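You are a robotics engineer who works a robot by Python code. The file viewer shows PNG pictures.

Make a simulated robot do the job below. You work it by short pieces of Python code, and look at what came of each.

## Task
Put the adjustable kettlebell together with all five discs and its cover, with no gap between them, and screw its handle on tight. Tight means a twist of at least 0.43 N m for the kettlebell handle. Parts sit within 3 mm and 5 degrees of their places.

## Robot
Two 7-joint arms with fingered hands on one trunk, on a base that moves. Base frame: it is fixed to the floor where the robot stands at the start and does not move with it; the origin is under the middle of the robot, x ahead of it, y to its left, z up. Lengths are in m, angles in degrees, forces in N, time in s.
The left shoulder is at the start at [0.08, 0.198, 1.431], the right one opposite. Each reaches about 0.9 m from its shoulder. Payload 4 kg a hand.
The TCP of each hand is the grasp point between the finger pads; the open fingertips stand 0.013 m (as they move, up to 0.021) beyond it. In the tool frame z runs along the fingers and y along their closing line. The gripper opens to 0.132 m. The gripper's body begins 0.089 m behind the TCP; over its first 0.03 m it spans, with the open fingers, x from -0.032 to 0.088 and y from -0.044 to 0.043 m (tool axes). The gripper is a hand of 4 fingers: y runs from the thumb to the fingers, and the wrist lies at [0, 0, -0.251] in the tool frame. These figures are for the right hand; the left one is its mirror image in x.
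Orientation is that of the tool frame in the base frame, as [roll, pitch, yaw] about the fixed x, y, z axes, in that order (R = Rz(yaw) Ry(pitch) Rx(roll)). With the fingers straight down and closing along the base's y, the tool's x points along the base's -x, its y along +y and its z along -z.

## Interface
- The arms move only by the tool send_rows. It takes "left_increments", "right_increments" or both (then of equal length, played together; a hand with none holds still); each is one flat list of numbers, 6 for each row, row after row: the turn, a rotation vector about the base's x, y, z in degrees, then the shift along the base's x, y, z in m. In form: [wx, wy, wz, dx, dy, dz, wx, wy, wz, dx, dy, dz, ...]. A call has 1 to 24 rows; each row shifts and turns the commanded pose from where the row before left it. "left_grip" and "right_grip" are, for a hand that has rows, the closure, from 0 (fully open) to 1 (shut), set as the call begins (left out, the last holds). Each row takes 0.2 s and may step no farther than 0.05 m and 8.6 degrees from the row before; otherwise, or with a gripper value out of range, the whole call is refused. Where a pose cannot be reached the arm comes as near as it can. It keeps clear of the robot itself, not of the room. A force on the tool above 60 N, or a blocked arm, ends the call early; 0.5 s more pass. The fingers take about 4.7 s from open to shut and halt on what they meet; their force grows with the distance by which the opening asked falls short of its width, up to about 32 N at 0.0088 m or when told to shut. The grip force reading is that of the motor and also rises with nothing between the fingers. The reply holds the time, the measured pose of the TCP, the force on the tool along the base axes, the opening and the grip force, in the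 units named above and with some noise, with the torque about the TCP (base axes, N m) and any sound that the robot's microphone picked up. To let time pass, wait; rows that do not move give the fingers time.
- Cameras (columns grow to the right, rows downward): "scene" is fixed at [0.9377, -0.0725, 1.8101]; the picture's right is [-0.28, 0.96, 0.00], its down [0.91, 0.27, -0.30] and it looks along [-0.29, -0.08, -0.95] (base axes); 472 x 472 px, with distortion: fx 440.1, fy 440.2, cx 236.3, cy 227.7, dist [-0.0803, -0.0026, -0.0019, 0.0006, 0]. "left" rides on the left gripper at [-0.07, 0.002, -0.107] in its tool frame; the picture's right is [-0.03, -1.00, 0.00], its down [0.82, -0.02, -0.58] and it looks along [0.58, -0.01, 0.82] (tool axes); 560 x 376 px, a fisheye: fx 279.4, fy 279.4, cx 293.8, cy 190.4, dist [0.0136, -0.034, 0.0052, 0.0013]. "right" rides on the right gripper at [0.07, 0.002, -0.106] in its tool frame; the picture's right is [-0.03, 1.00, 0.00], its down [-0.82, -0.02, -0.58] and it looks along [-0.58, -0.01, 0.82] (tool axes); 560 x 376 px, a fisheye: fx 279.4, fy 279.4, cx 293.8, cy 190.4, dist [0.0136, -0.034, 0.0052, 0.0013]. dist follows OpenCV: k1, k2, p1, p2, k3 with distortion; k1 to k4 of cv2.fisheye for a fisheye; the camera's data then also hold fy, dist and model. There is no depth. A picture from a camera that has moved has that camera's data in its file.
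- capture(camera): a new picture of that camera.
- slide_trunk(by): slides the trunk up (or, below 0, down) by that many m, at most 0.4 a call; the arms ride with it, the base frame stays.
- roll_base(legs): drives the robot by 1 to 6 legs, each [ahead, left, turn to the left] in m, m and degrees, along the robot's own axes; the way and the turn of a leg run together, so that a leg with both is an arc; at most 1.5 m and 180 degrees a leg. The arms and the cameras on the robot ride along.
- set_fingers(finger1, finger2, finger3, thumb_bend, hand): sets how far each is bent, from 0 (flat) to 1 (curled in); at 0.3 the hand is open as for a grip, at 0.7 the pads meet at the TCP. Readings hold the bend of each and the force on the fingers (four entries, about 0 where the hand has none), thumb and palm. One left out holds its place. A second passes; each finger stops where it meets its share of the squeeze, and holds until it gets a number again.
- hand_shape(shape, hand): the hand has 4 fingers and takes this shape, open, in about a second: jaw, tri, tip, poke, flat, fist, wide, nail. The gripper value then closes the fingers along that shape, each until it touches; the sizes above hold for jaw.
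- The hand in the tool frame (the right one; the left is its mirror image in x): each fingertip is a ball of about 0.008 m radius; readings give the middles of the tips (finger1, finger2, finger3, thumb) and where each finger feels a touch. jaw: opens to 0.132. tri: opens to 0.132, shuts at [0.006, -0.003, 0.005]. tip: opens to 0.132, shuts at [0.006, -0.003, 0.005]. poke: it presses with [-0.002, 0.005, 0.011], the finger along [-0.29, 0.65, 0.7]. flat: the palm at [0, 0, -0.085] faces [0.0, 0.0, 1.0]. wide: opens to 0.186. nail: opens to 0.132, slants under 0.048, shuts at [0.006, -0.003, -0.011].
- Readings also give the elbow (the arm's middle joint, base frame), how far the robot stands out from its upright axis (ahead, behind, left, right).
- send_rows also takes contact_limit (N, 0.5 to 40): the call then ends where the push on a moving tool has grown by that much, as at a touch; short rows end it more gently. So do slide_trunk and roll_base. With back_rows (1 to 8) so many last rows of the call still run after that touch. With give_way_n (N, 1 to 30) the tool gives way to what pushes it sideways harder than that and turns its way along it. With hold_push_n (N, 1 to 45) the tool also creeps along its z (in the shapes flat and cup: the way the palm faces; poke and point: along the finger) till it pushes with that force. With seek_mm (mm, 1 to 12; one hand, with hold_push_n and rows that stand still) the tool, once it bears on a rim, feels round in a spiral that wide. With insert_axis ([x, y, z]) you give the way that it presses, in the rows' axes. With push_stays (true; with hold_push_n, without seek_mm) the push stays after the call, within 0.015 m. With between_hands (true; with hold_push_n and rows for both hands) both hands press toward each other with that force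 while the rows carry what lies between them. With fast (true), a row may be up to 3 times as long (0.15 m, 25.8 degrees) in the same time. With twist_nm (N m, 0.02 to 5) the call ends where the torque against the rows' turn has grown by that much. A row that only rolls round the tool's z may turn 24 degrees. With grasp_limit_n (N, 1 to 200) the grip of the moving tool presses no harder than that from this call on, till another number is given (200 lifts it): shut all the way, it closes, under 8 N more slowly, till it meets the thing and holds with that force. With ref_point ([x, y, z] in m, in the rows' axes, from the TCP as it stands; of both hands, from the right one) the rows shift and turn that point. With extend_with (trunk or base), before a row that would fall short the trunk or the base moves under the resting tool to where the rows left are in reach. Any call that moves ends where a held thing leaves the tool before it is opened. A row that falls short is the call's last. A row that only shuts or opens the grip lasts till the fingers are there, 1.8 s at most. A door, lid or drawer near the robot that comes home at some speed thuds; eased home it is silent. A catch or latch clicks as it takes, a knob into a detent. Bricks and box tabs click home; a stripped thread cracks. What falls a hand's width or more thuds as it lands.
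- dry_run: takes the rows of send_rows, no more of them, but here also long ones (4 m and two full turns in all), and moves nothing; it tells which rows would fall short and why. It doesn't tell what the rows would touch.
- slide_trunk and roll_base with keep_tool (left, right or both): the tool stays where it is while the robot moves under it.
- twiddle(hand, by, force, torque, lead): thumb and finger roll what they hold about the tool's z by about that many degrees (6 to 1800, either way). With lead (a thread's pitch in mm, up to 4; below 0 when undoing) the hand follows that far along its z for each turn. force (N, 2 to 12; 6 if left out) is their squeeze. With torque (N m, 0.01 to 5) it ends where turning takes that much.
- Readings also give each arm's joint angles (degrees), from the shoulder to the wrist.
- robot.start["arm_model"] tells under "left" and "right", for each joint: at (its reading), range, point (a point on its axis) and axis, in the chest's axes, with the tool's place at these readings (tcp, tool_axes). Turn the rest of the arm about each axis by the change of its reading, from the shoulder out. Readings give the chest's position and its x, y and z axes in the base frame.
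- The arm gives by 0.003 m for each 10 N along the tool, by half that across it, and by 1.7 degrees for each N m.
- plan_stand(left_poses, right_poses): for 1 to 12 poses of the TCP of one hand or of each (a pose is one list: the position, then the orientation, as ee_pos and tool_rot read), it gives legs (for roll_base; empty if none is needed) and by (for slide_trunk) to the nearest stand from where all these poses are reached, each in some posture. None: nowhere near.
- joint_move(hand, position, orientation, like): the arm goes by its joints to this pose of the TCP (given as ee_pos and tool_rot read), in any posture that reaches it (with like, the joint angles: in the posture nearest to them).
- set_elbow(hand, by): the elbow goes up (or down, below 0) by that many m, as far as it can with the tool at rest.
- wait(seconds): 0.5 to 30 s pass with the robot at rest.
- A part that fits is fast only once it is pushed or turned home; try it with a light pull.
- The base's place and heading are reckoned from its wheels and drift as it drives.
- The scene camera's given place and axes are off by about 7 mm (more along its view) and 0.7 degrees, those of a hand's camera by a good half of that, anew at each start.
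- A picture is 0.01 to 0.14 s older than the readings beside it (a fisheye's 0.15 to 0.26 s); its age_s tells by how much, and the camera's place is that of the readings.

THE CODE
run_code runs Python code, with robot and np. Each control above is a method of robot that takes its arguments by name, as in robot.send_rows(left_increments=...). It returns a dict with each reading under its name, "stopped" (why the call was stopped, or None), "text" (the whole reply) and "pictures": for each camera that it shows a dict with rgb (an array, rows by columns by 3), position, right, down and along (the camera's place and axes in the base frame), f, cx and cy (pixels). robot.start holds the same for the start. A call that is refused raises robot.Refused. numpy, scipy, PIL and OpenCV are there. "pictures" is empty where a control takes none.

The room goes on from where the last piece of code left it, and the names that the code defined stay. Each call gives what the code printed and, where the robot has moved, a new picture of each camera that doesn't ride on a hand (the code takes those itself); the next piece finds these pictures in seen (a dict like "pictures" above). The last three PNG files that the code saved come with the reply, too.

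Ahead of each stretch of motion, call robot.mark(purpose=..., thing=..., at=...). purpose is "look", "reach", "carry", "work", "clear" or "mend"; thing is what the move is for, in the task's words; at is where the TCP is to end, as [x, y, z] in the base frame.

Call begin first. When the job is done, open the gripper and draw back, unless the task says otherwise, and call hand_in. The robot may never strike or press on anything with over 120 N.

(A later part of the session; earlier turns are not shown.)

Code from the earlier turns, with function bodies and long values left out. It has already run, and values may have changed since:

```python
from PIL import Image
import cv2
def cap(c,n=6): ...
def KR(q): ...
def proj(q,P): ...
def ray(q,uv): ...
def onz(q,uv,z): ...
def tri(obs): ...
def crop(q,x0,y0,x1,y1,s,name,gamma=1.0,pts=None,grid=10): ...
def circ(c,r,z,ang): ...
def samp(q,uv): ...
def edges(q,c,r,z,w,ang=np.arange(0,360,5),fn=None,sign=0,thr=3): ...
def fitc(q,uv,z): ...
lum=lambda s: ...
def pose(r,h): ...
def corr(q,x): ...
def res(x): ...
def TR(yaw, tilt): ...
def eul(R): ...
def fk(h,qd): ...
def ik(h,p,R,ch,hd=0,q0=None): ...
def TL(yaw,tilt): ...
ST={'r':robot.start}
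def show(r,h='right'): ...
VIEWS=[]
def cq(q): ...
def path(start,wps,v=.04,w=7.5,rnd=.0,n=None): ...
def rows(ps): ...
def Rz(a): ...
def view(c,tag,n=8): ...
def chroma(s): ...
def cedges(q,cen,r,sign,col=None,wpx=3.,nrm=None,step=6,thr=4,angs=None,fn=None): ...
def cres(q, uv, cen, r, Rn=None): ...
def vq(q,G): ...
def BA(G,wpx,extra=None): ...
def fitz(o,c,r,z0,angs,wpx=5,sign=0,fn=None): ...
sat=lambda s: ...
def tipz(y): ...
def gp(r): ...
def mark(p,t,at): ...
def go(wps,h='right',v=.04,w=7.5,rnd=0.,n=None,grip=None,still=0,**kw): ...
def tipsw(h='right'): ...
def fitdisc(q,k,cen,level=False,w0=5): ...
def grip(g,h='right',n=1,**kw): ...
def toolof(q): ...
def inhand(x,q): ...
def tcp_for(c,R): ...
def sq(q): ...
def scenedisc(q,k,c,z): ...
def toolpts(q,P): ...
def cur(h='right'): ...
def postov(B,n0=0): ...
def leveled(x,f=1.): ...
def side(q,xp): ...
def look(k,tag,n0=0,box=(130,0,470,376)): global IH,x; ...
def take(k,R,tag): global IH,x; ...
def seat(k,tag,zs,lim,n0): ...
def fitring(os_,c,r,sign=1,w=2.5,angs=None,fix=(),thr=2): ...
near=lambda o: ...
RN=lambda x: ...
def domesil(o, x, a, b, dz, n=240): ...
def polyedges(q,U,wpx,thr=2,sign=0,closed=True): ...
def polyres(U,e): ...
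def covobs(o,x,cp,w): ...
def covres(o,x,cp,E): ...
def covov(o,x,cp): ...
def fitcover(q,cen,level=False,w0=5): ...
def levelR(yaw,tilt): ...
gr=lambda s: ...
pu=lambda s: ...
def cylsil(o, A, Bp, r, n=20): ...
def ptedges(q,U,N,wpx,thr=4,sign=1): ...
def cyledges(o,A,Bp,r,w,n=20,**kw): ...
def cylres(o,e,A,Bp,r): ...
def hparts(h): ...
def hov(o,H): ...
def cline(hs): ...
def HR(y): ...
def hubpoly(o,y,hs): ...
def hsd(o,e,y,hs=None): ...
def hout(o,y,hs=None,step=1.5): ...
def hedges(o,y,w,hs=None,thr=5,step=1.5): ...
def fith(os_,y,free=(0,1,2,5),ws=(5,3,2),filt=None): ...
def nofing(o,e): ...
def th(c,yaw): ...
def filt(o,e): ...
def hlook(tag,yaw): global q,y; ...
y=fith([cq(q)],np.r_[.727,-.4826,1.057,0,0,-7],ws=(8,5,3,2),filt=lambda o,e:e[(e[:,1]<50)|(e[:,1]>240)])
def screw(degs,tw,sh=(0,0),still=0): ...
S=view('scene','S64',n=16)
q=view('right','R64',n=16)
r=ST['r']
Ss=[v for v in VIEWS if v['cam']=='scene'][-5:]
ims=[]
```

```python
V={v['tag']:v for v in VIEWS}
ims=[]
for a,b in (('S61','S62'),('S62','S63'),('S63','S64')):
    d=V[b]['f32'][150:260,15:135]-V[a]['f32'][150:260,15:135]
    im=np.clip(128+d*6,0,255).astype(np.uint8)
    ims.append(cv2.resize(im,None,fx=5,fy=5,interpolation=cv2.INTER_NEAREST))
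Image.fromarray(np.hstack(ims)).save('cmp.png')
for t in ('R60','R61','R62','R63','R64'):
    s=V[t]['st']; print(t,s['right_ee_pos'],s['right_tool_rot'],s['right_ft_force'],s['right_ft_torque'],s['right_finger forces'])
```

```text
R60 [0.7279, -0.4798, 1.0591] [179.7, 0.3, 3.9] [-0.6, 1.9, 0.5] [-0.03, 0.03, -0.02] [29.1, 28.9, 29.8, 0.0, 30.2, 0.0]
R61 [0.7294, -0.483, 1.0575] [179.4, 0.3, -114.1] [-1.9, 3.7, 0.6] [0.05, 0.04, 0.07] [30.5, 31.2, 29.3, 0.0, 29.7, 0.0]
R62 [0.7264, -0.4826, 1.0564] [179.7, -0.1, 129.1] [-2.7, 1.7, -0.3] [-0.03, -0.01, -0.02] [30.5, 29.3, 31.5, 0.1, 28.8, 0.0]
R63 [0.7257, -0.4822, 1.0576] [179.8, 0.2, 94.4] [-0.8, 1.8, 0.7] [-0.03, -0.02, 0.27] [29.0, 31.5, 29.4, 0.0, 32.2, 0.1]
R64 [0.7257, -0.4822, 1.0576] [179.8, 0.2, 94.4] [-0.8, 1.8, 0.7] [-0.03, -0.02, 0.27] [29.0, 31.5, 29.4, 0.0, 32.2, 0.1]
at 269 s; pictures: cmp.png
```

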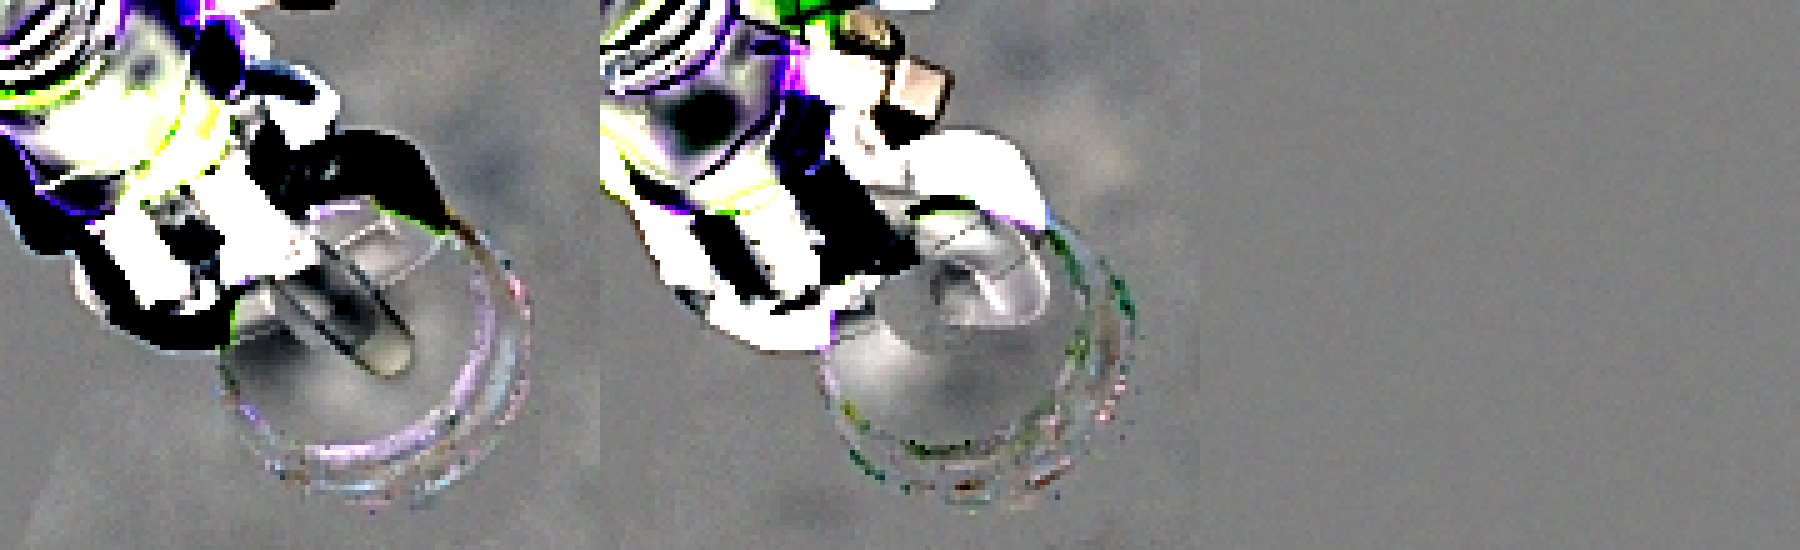

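```python
mark('work','kettlebell handle',[0.726,-0.482,1.057])
r=screw([2.5]*12,0.33,still=2)
print([l for l in r['text'].split('\n') if 'sound' in l or 'mean' in l])
S=view('scene','S65',n=16); q=view('right','R65',n=8)
V={v['tag']:v for v in VIEWS}
ims=[]
for a,b in (('S62','S63'),('S64','S65'),('S62','S65')):
    d=V[b]['f32'][150:260,15:135]-V[a]['f32'][150:260,15:135]
    im=np.clip(128+d*6,0,255).astype(np.uint8)
    ims.append(cv2.resize(im,None,fx=5,fy=5,interpolation=cv2.INTER_NEAREST))
Image.fromarray(np.hstack(ims)).save('cmp.png')
crop(q,150,0,450,300,3,'right.png',.6,grid=20)
```

```text
t 271.5 stopped: stopped in row 8 (right hand): the torque grew by the amount asked; the commanded pose is now the measured one | ee_pos=[0.726, -0.4818, 1.0574] tool_rot=[179.8, 0.2, 76.9] ft_force=[-1.8, 2.9, 1.4] ft_torque=[-0.05, 0.03, 0.24] finger_gap=0.0193 grip_force=31.7 finger forces=[30.0, 30.1, 30.6, 0.0, 31.3, 0.0] joint angles=[31.9, 43.1, 9.7, 63.1, 113.8, 155.0, 95.2]
    ['right_touch: [[0.0175, 0.0123, 0.0043], [-0.0191, 0.0139, 0.0046], [-0.018, -0.0084, 0.0041], [0.0182, -0.0106, 0.0033]]', "right joints allow a turn about the tool's z of: [80.0, -290.0]", 'stopped in row 8 (right hand): the torque grew by the amount asked; the commanded pose is now the measured one']
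[]
at 272 s; pictures: scene, cmp.png, right.png
```

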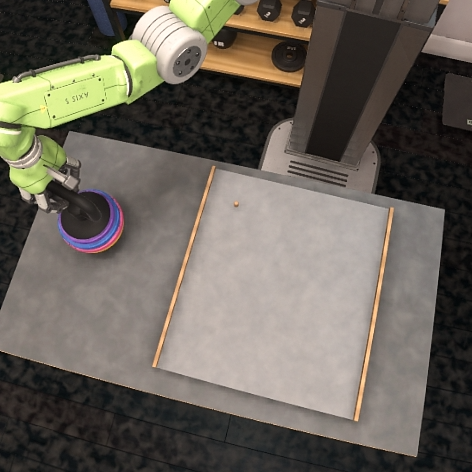

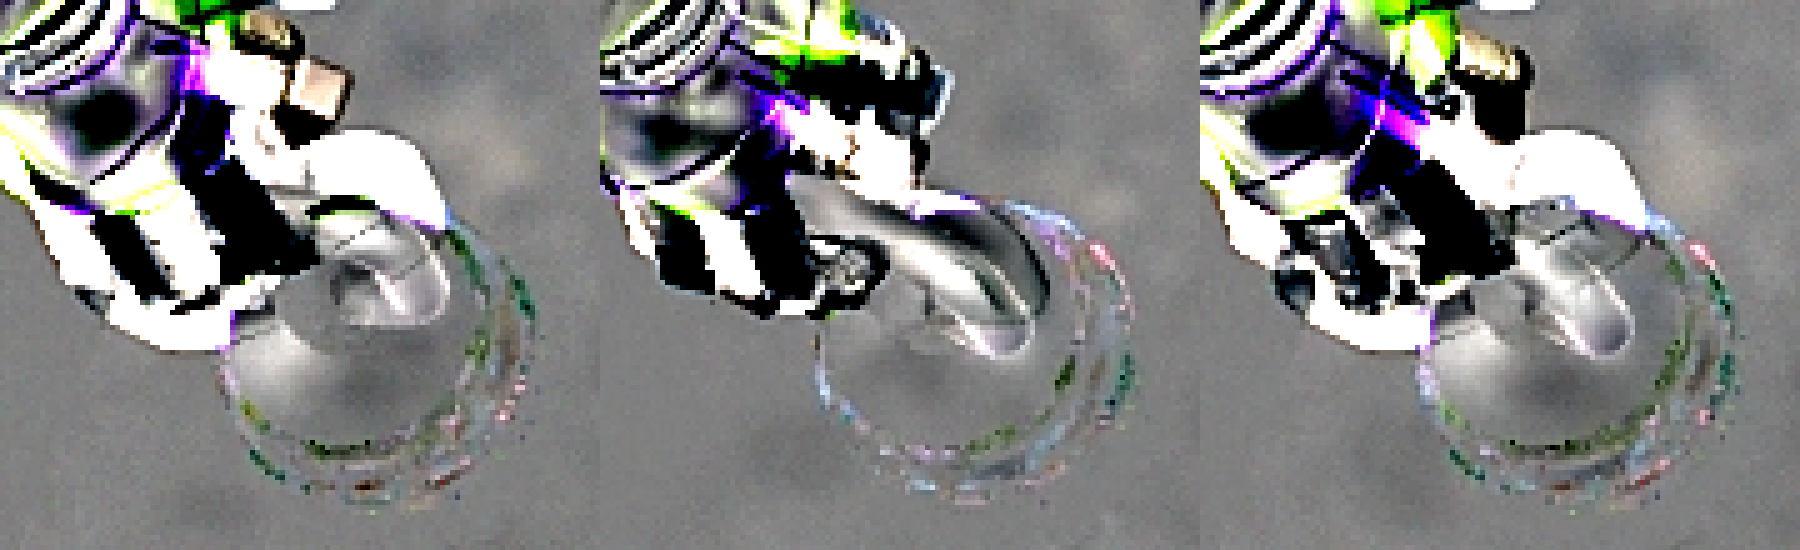

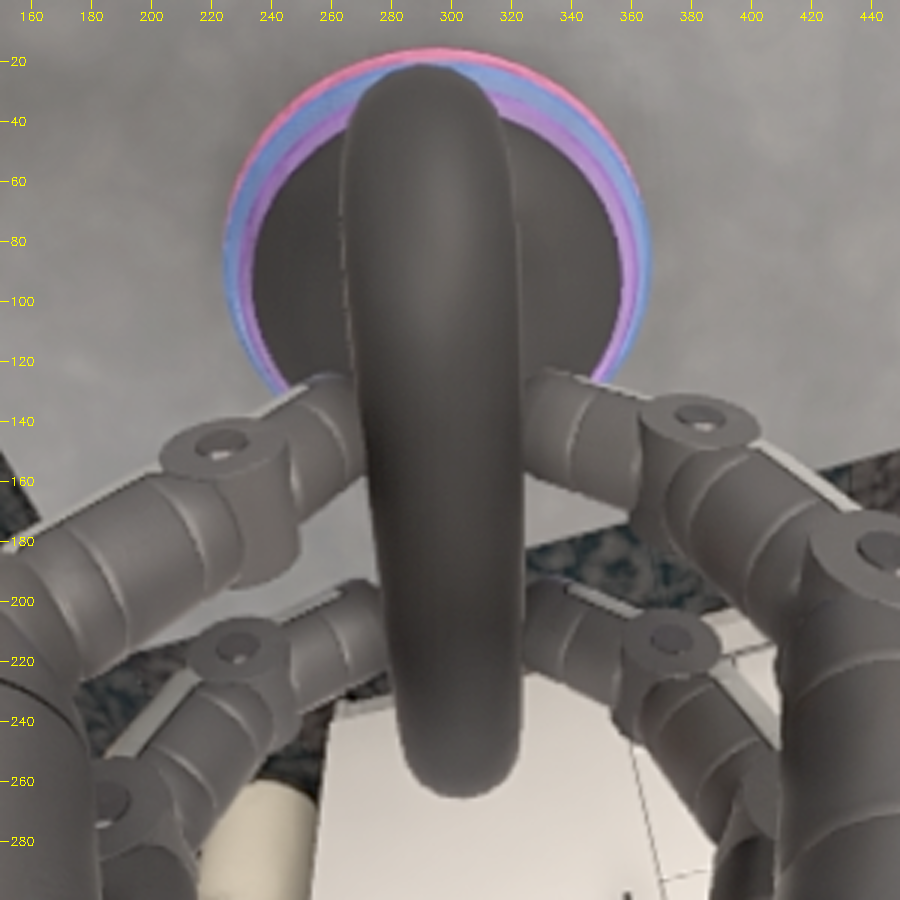

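```python
r=screw([1.0]*3,0.5,still=3)
print([l for l in r['text'].split('\n') if 'sound' in l or 'mean' in l])
q=view('right','R66',n=8); S=view('scene','S66',n=16)
```

```text
t 273.7 stopped: None | ee_pos=[0.726, -0.4817, 1.0574] tool_rot=[179.4, 0.2, 74.5] ft_force=[0.2, 3.7, -0.5] ft_torque=[-0.05, 0.07, 0.61] finger_gap=0.0195 grip_force=32.0 finger forces=[27.8, 33.1, 27.6, 0.1, 33.1, 0.0] joint angles=[31.9, 42.9, 9.5, 63.8, 113.7, 155.2, 97.5]
    ['left_mean force: [-0.09, 0.03, 0.13]', 'right_mean force: [-0.28, 2.72, 0.21]', 'right_touch: [[0.0178, 0.0116, 0.0036], [-0.0196, 0.0138, 0.004], [-0.0177, -0.0095, 0.004], [0.0189, -0.0115, 0.0036]]', "right joints allow a turn about the tool's z of: [70.0, -290.0]"]
['left_mean force: [-0.09, 0.03, 0.13]', 'right_mean force: [-0.28, 2.72, 0.21]']
at 274 s; pictures: scene
```

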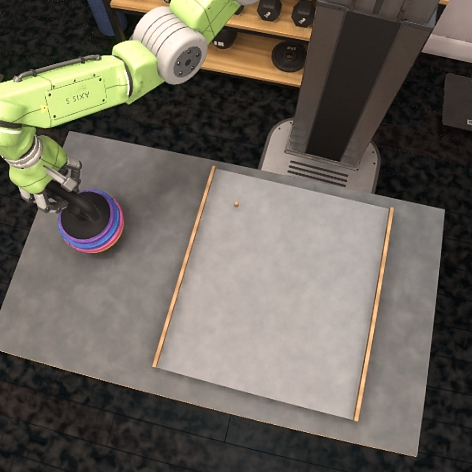

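```python
ys=hlook('67',74.5+180); print(y,ys)
```

```text
tool [ 0.7263 -0.482   1.0566] [179.5   0.2  74.4]
 handle [  0.7276  -0.4821   1.0538   0.       0.     257.4822] hub [ 0.7276 -0.4821  0.9485] [64] 0.15
in hand [0.0003 0.0013 0.0028]
 handle [  0.7259  -0.4906   1.0538   9.0467  -3.6541 254.9372] hub [ 0.7326 -0.4741  0.95  ] [88] 0.5
cover [ 0.7269 -0.482   0.9493] in tool [ 0.0005 -0.0003  0.1073] hub over knob -0.0007769046983252537
[  0.7276  -0.4821   1.0538   0.       0.     257.4822] [  0.7259  -0.4906   1.0538   9.0467  -3.6541 254.9372]
at 274 s; pictures: right.png, s.png
```

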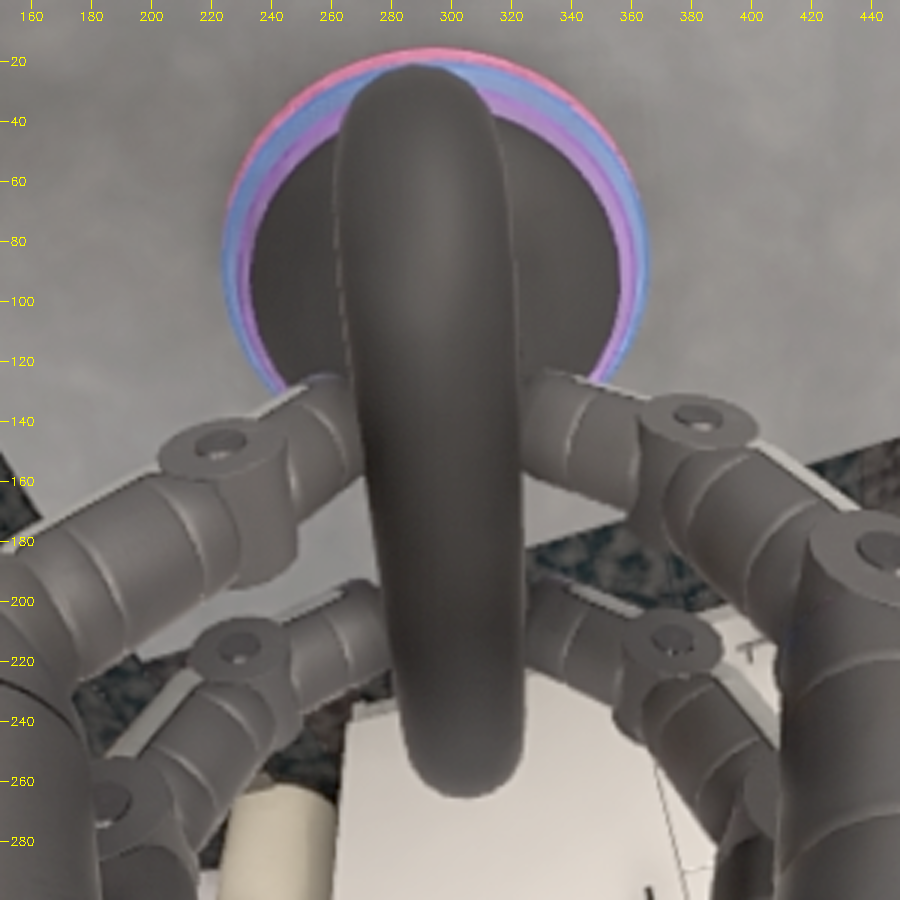

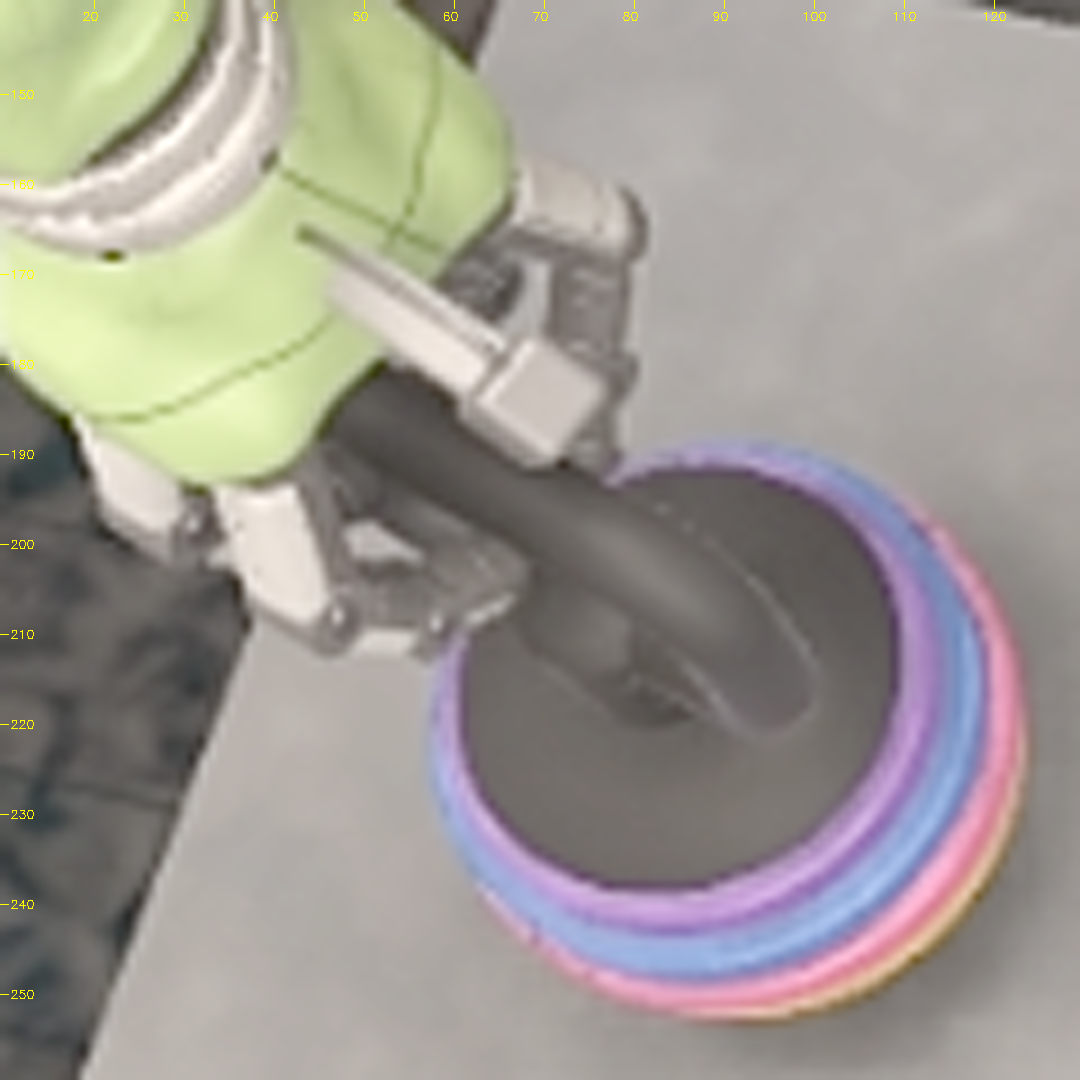

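```python
p,R=cur()
pe=np.array([0.53,-0.40,1.11])
wps=[(p+[0,0,.055],R),(pe,TR(300,0))]
rw=rows(path(cur(),wps,.03,7.5,.02,None)); print(len(rw)//6)
d=robot.dry_run(right_increments=rw); print(d['text'][:600])
```

```text
11
right hand would fall short: row 9, 10, 11 (row 9: joint 3, 6 at its end (1 is at the shoulder); short by 0.031 m and 6.0 degrees; no clear posture reaches the last pose from here; it does with the base 0.0 m ahead and 0.1 to the left; it does with the tool turned by [-4.0, -14.0, 0.0] degrees about the base axes; with extend_with the robot looks for a place from which the rows are in reach)
right fingertips at the last pose, as now bent (base frame): [[0.537, -0.376, 1.106], [0.555, -0.407, 1.106], [0.528, -0.422, 1.106], [0.509, -0.39, 1.106]]
at 274 s; pictures: scene
```

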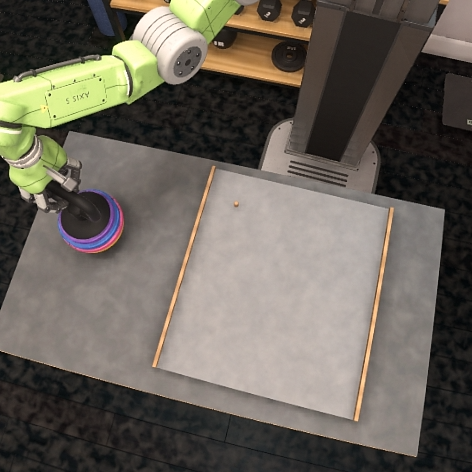

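```python
print(TR(300,20)[:,2])
for pe,hd,tl in (([0.56,-0.40,1.11],310,20),([0.56,-0.40,1.11],320,25),([0.58,-0.36,1.11],305,20)):
    wps=[(p+[0,0,.05],R),(np.array(pe),TR(hd,tl))]
    rw=rows(path(cur(),wps,.03,7.5,.02,None)); print(len(rw)//6)
    d=robot.dry_run(right_increments=rw); print(d['text'][:400])
```

```text
[ 0.171  -0.2962 -0.9397]
12
every row is in reach
right fingertips at the last pose, as now bent (base frame): [[0.564, -0.377, 1.1], [0.586, -0.402, 1.112], [0.562, -0.422, 1.112], [0.538, -0.396, 1.099]]
13
every row is in reach
right fingertips at the last pose, as now bent (base frame): [[0.561, -0.377, 1.099], [0.586, -0.398, 1.114], [0.566, -0.421, 1.114], [0.539, -0.401, 1.098]]
11
every row is in reach
right fingertips at the last pose, as now bent (base frame): [[0.586, -0.337, 1.1], [0.606, -0.365, 1.112], [0.58, -0.382, 1.112], [0.559, -0.354, 1.1]]
at 274 s; pictures: scene
```

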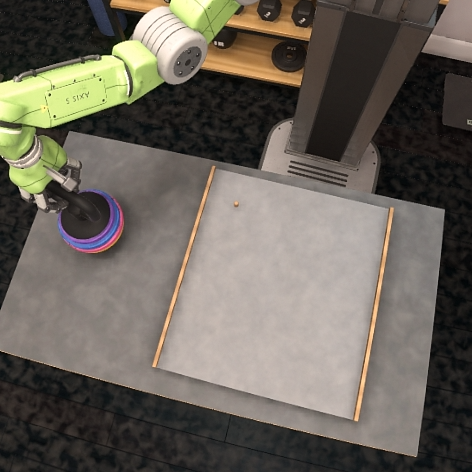

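```python
pe=np.array([0.55,-0.40,1.115])
mark('clear','kettlebell handle',[float(a) for a in pe])
r=grip(.6,n=2)
if max(r['right_finger forces'])<1.0 and r['right_finger_gap']>.04:
    p,R=cur()
    r=go([(p+[0,0,.055],R),(pe,TR(322,25))],'right',.025,7.5,.015,grip=0.,still=2)
    q=view('right','R68',n=12); S=view('scene','S68',n=12); L=view('left','L68',n=24)
    crop(q,120,0,460,260,3,'right.png',.6,grid=20)
    crop(S,10,140,130,260,9,'s.png',.5)
    crop(L,0,0,560,376,2,'left.png',.7,grid=40)
```

```text
t 275.3 stopped: None | ee_pos=[0.726, -0.4825, 1.0574] tool_rot=[179.4, 0.2, 73.3] ft_force=[-0.1, 0.1, 0.6] ft_torque=[-0.03, 0.02, 0.01] finger_gap=0.053 grip_force=0.0 finger forces=[0.0, 0.0, 0.0, 0.0, 0.0, 0.1] joint angles=[32.0, 43.0, 9.3, 64.0, 113.8, 155.3, 98.6]
    ['left_mean force: [0.01, 0.13, -0.09]', 'right_mean force: [-0.14, 1.03, -0.07]', "right joints allow a turn about the tool's z of: [70.0, -290.0]"]
[[0.0179, 0.034, 0.0041], [-0.0177, 0.0346, 0.0051], [-0.0182, -0.034, 0.0052], [0.0187, -0.0344, 0.0048]] [0.54, 0.54, 0.54, 0.54]
t 279.2 stopped: None | ee_pos=[0.5507, -0.3997, 1.1129] tool_rot=[-179.9, 24.8, 141.9] ft_force=[1.0, 0.2, 0.5] ft_torque=[-0.01, -0.01, -0.02] finger_gap=0.1321 grip_force=0.1 finger forces=[0.0, 0.0, 0.1, 0.2, 0.0, 0.0] joint angles=[34.5, -40.1, 74.8, 97.8, 126.1, 137.7, 40.6]
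    ['left_mean force: [0.15, 0.18, -0.09]', 'right_mean force: [-0.15, 0.15, -0.06]', "right joints allow a turn about the tool's z of: [150.0, -10.0]"]
   err mm [ 0.7  0.3 -2.1]
at 279 s; pictures: scene, right.png, s.png, left.png
```

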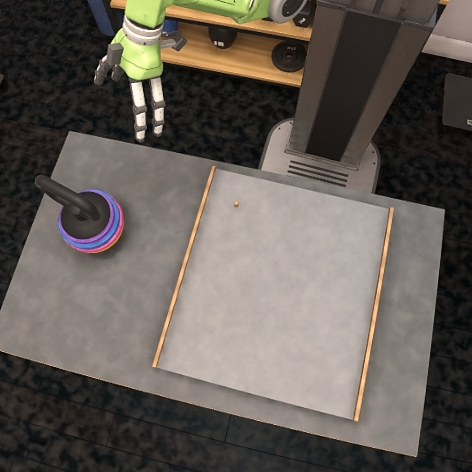

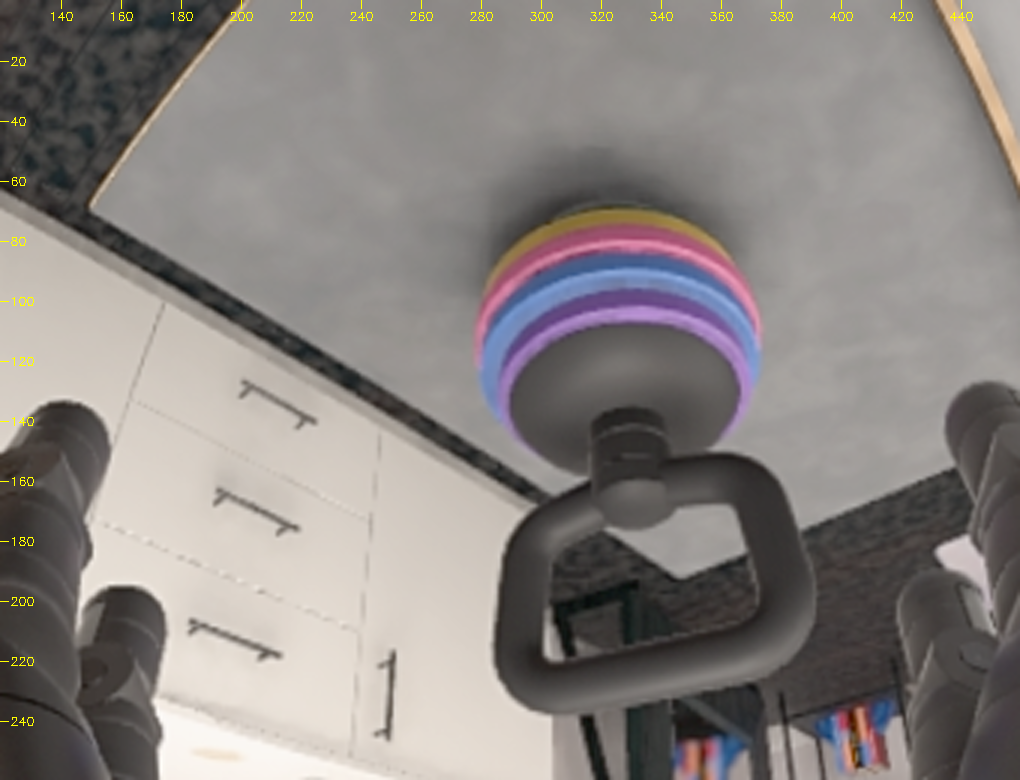

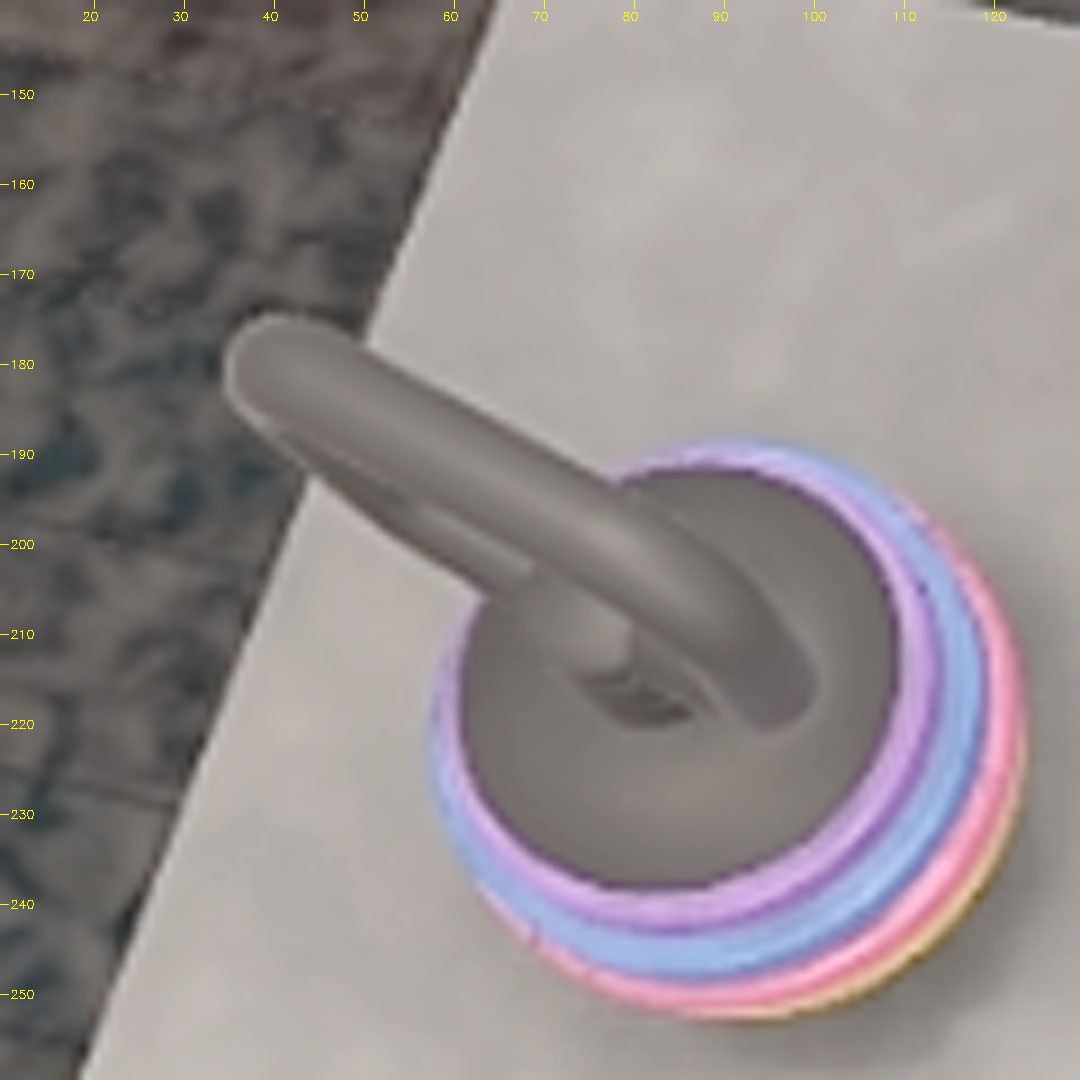

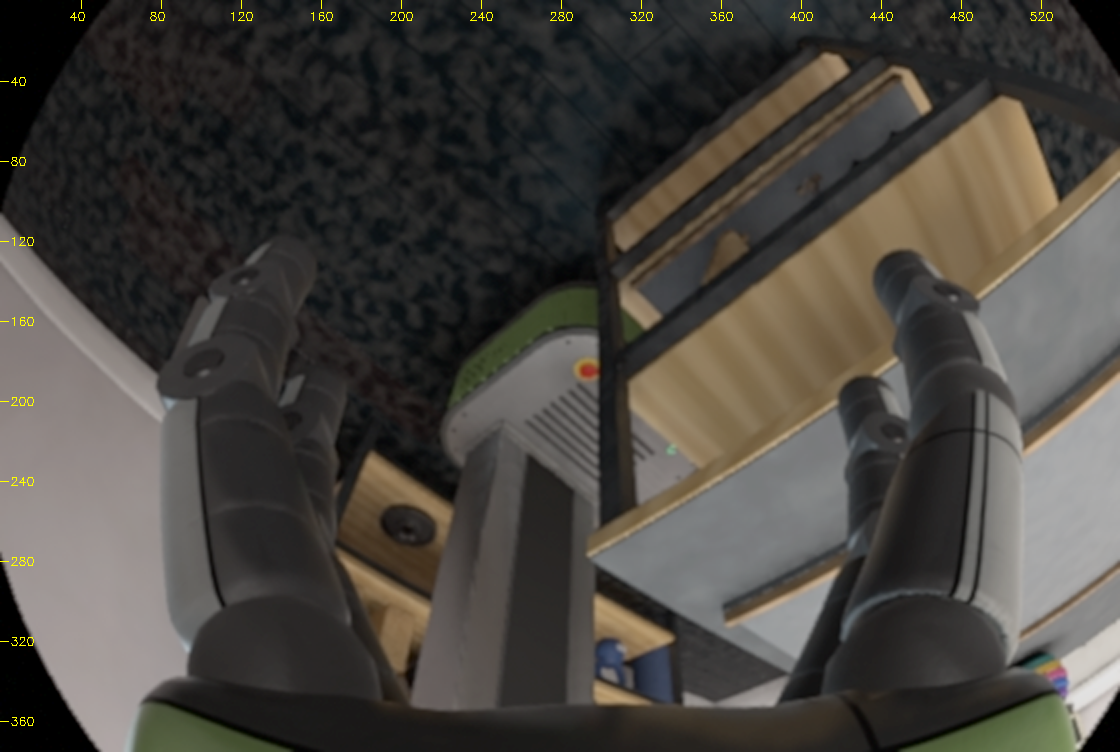

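```python
o=cq(q)
yy=fith([o,sq(S)],np.r_[0.7276,-0.4821,1.0538,0,0,257.5],free=(0,1,2,3,4,5))
yy2=fith([o],np.r_[0.7276,-0.4821,1.0538,0,0,257.5],free=(0,1,2,5))
c=np.array([0.7275,-0.4822]); cp=np.array(o['position']); a0=np.arctan2(cp[1]-c[1],cp[0]-c[0])
pts=[]
for rr,z in ((.056,.819),(.068,.855),(.071,.871),(.071,.887),(.068,.887),(.068,.903),(.060,.903),(.060,.919)):
    for a in a0+np.radians(np.linspace(-80,80,25)):
        pts.append(np.r_[c+rr*np.array([np.cos(a),np.sin(a)]),z])
uv=proj(o,np.array(pts))
crop(q,265,55,405,245,7,'right.png',.6,pts=uv,grid=0)
Image.open('right.png').rotate(180).save('right.png')
crop(q,300,120,360,185,14,'hub.png',.45,grid=0)
Image.open('hub.png').rotate(180).save('hub.png')
crop(L,500,315,545,360,16,'left.png',.55,grid=0)
```

```text
handle [  0.729   -0.4836   1.0529   0.426    0.1681 257.3236] hub [ 0.7287 -0.4828  0.9475] [177, 119] 0.3
 handle [  0.7283  -0.4827   1.0532   0.       0.     256.8554] hub [ 0.7283 -0.4827  0.9479] [179] 0.32
at 279 s; pictures: right.png, hub.png, left.png
```

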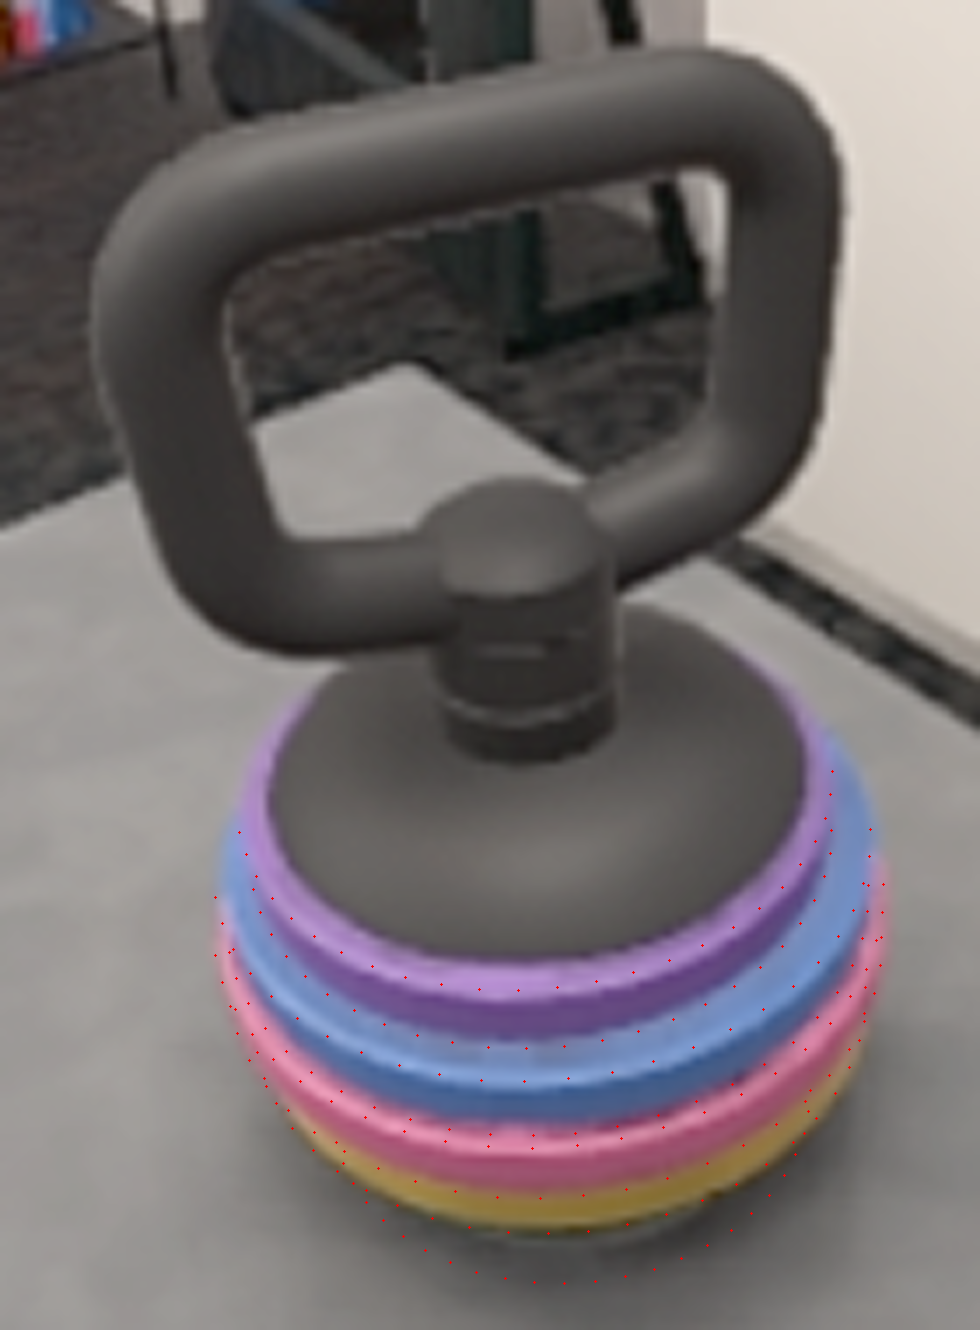

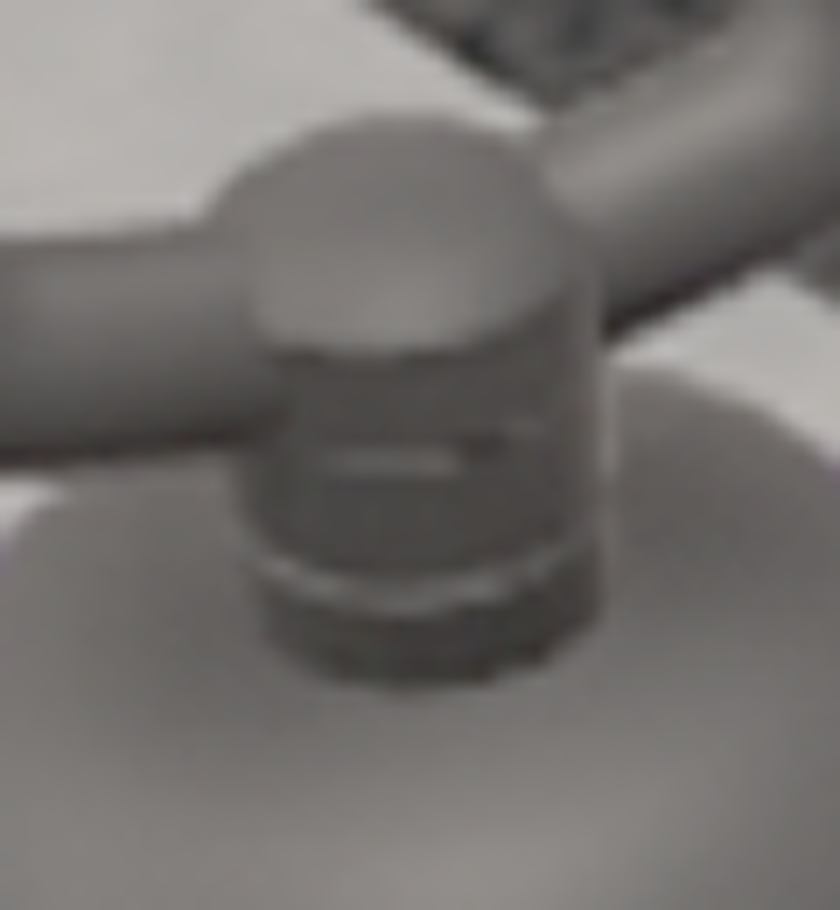

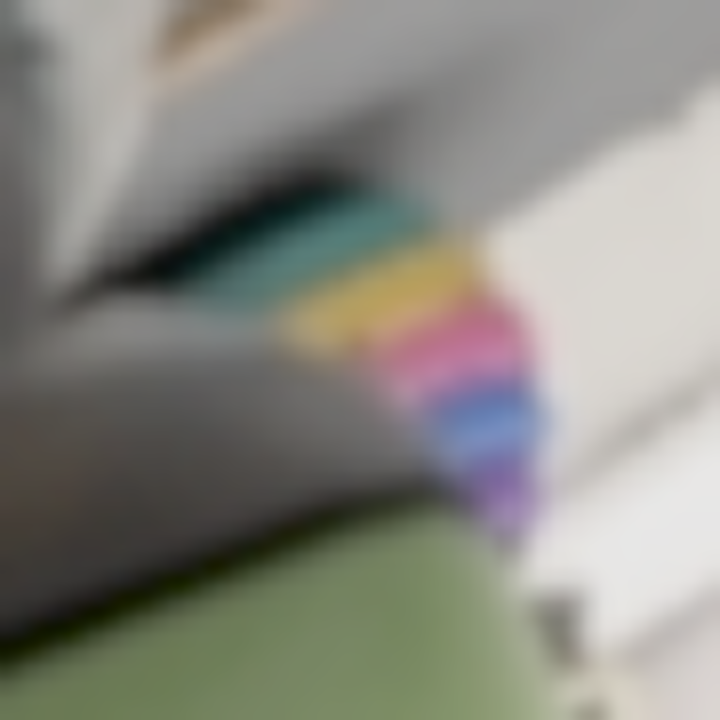

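Request:
hand_in()

```text
Handed in.
```

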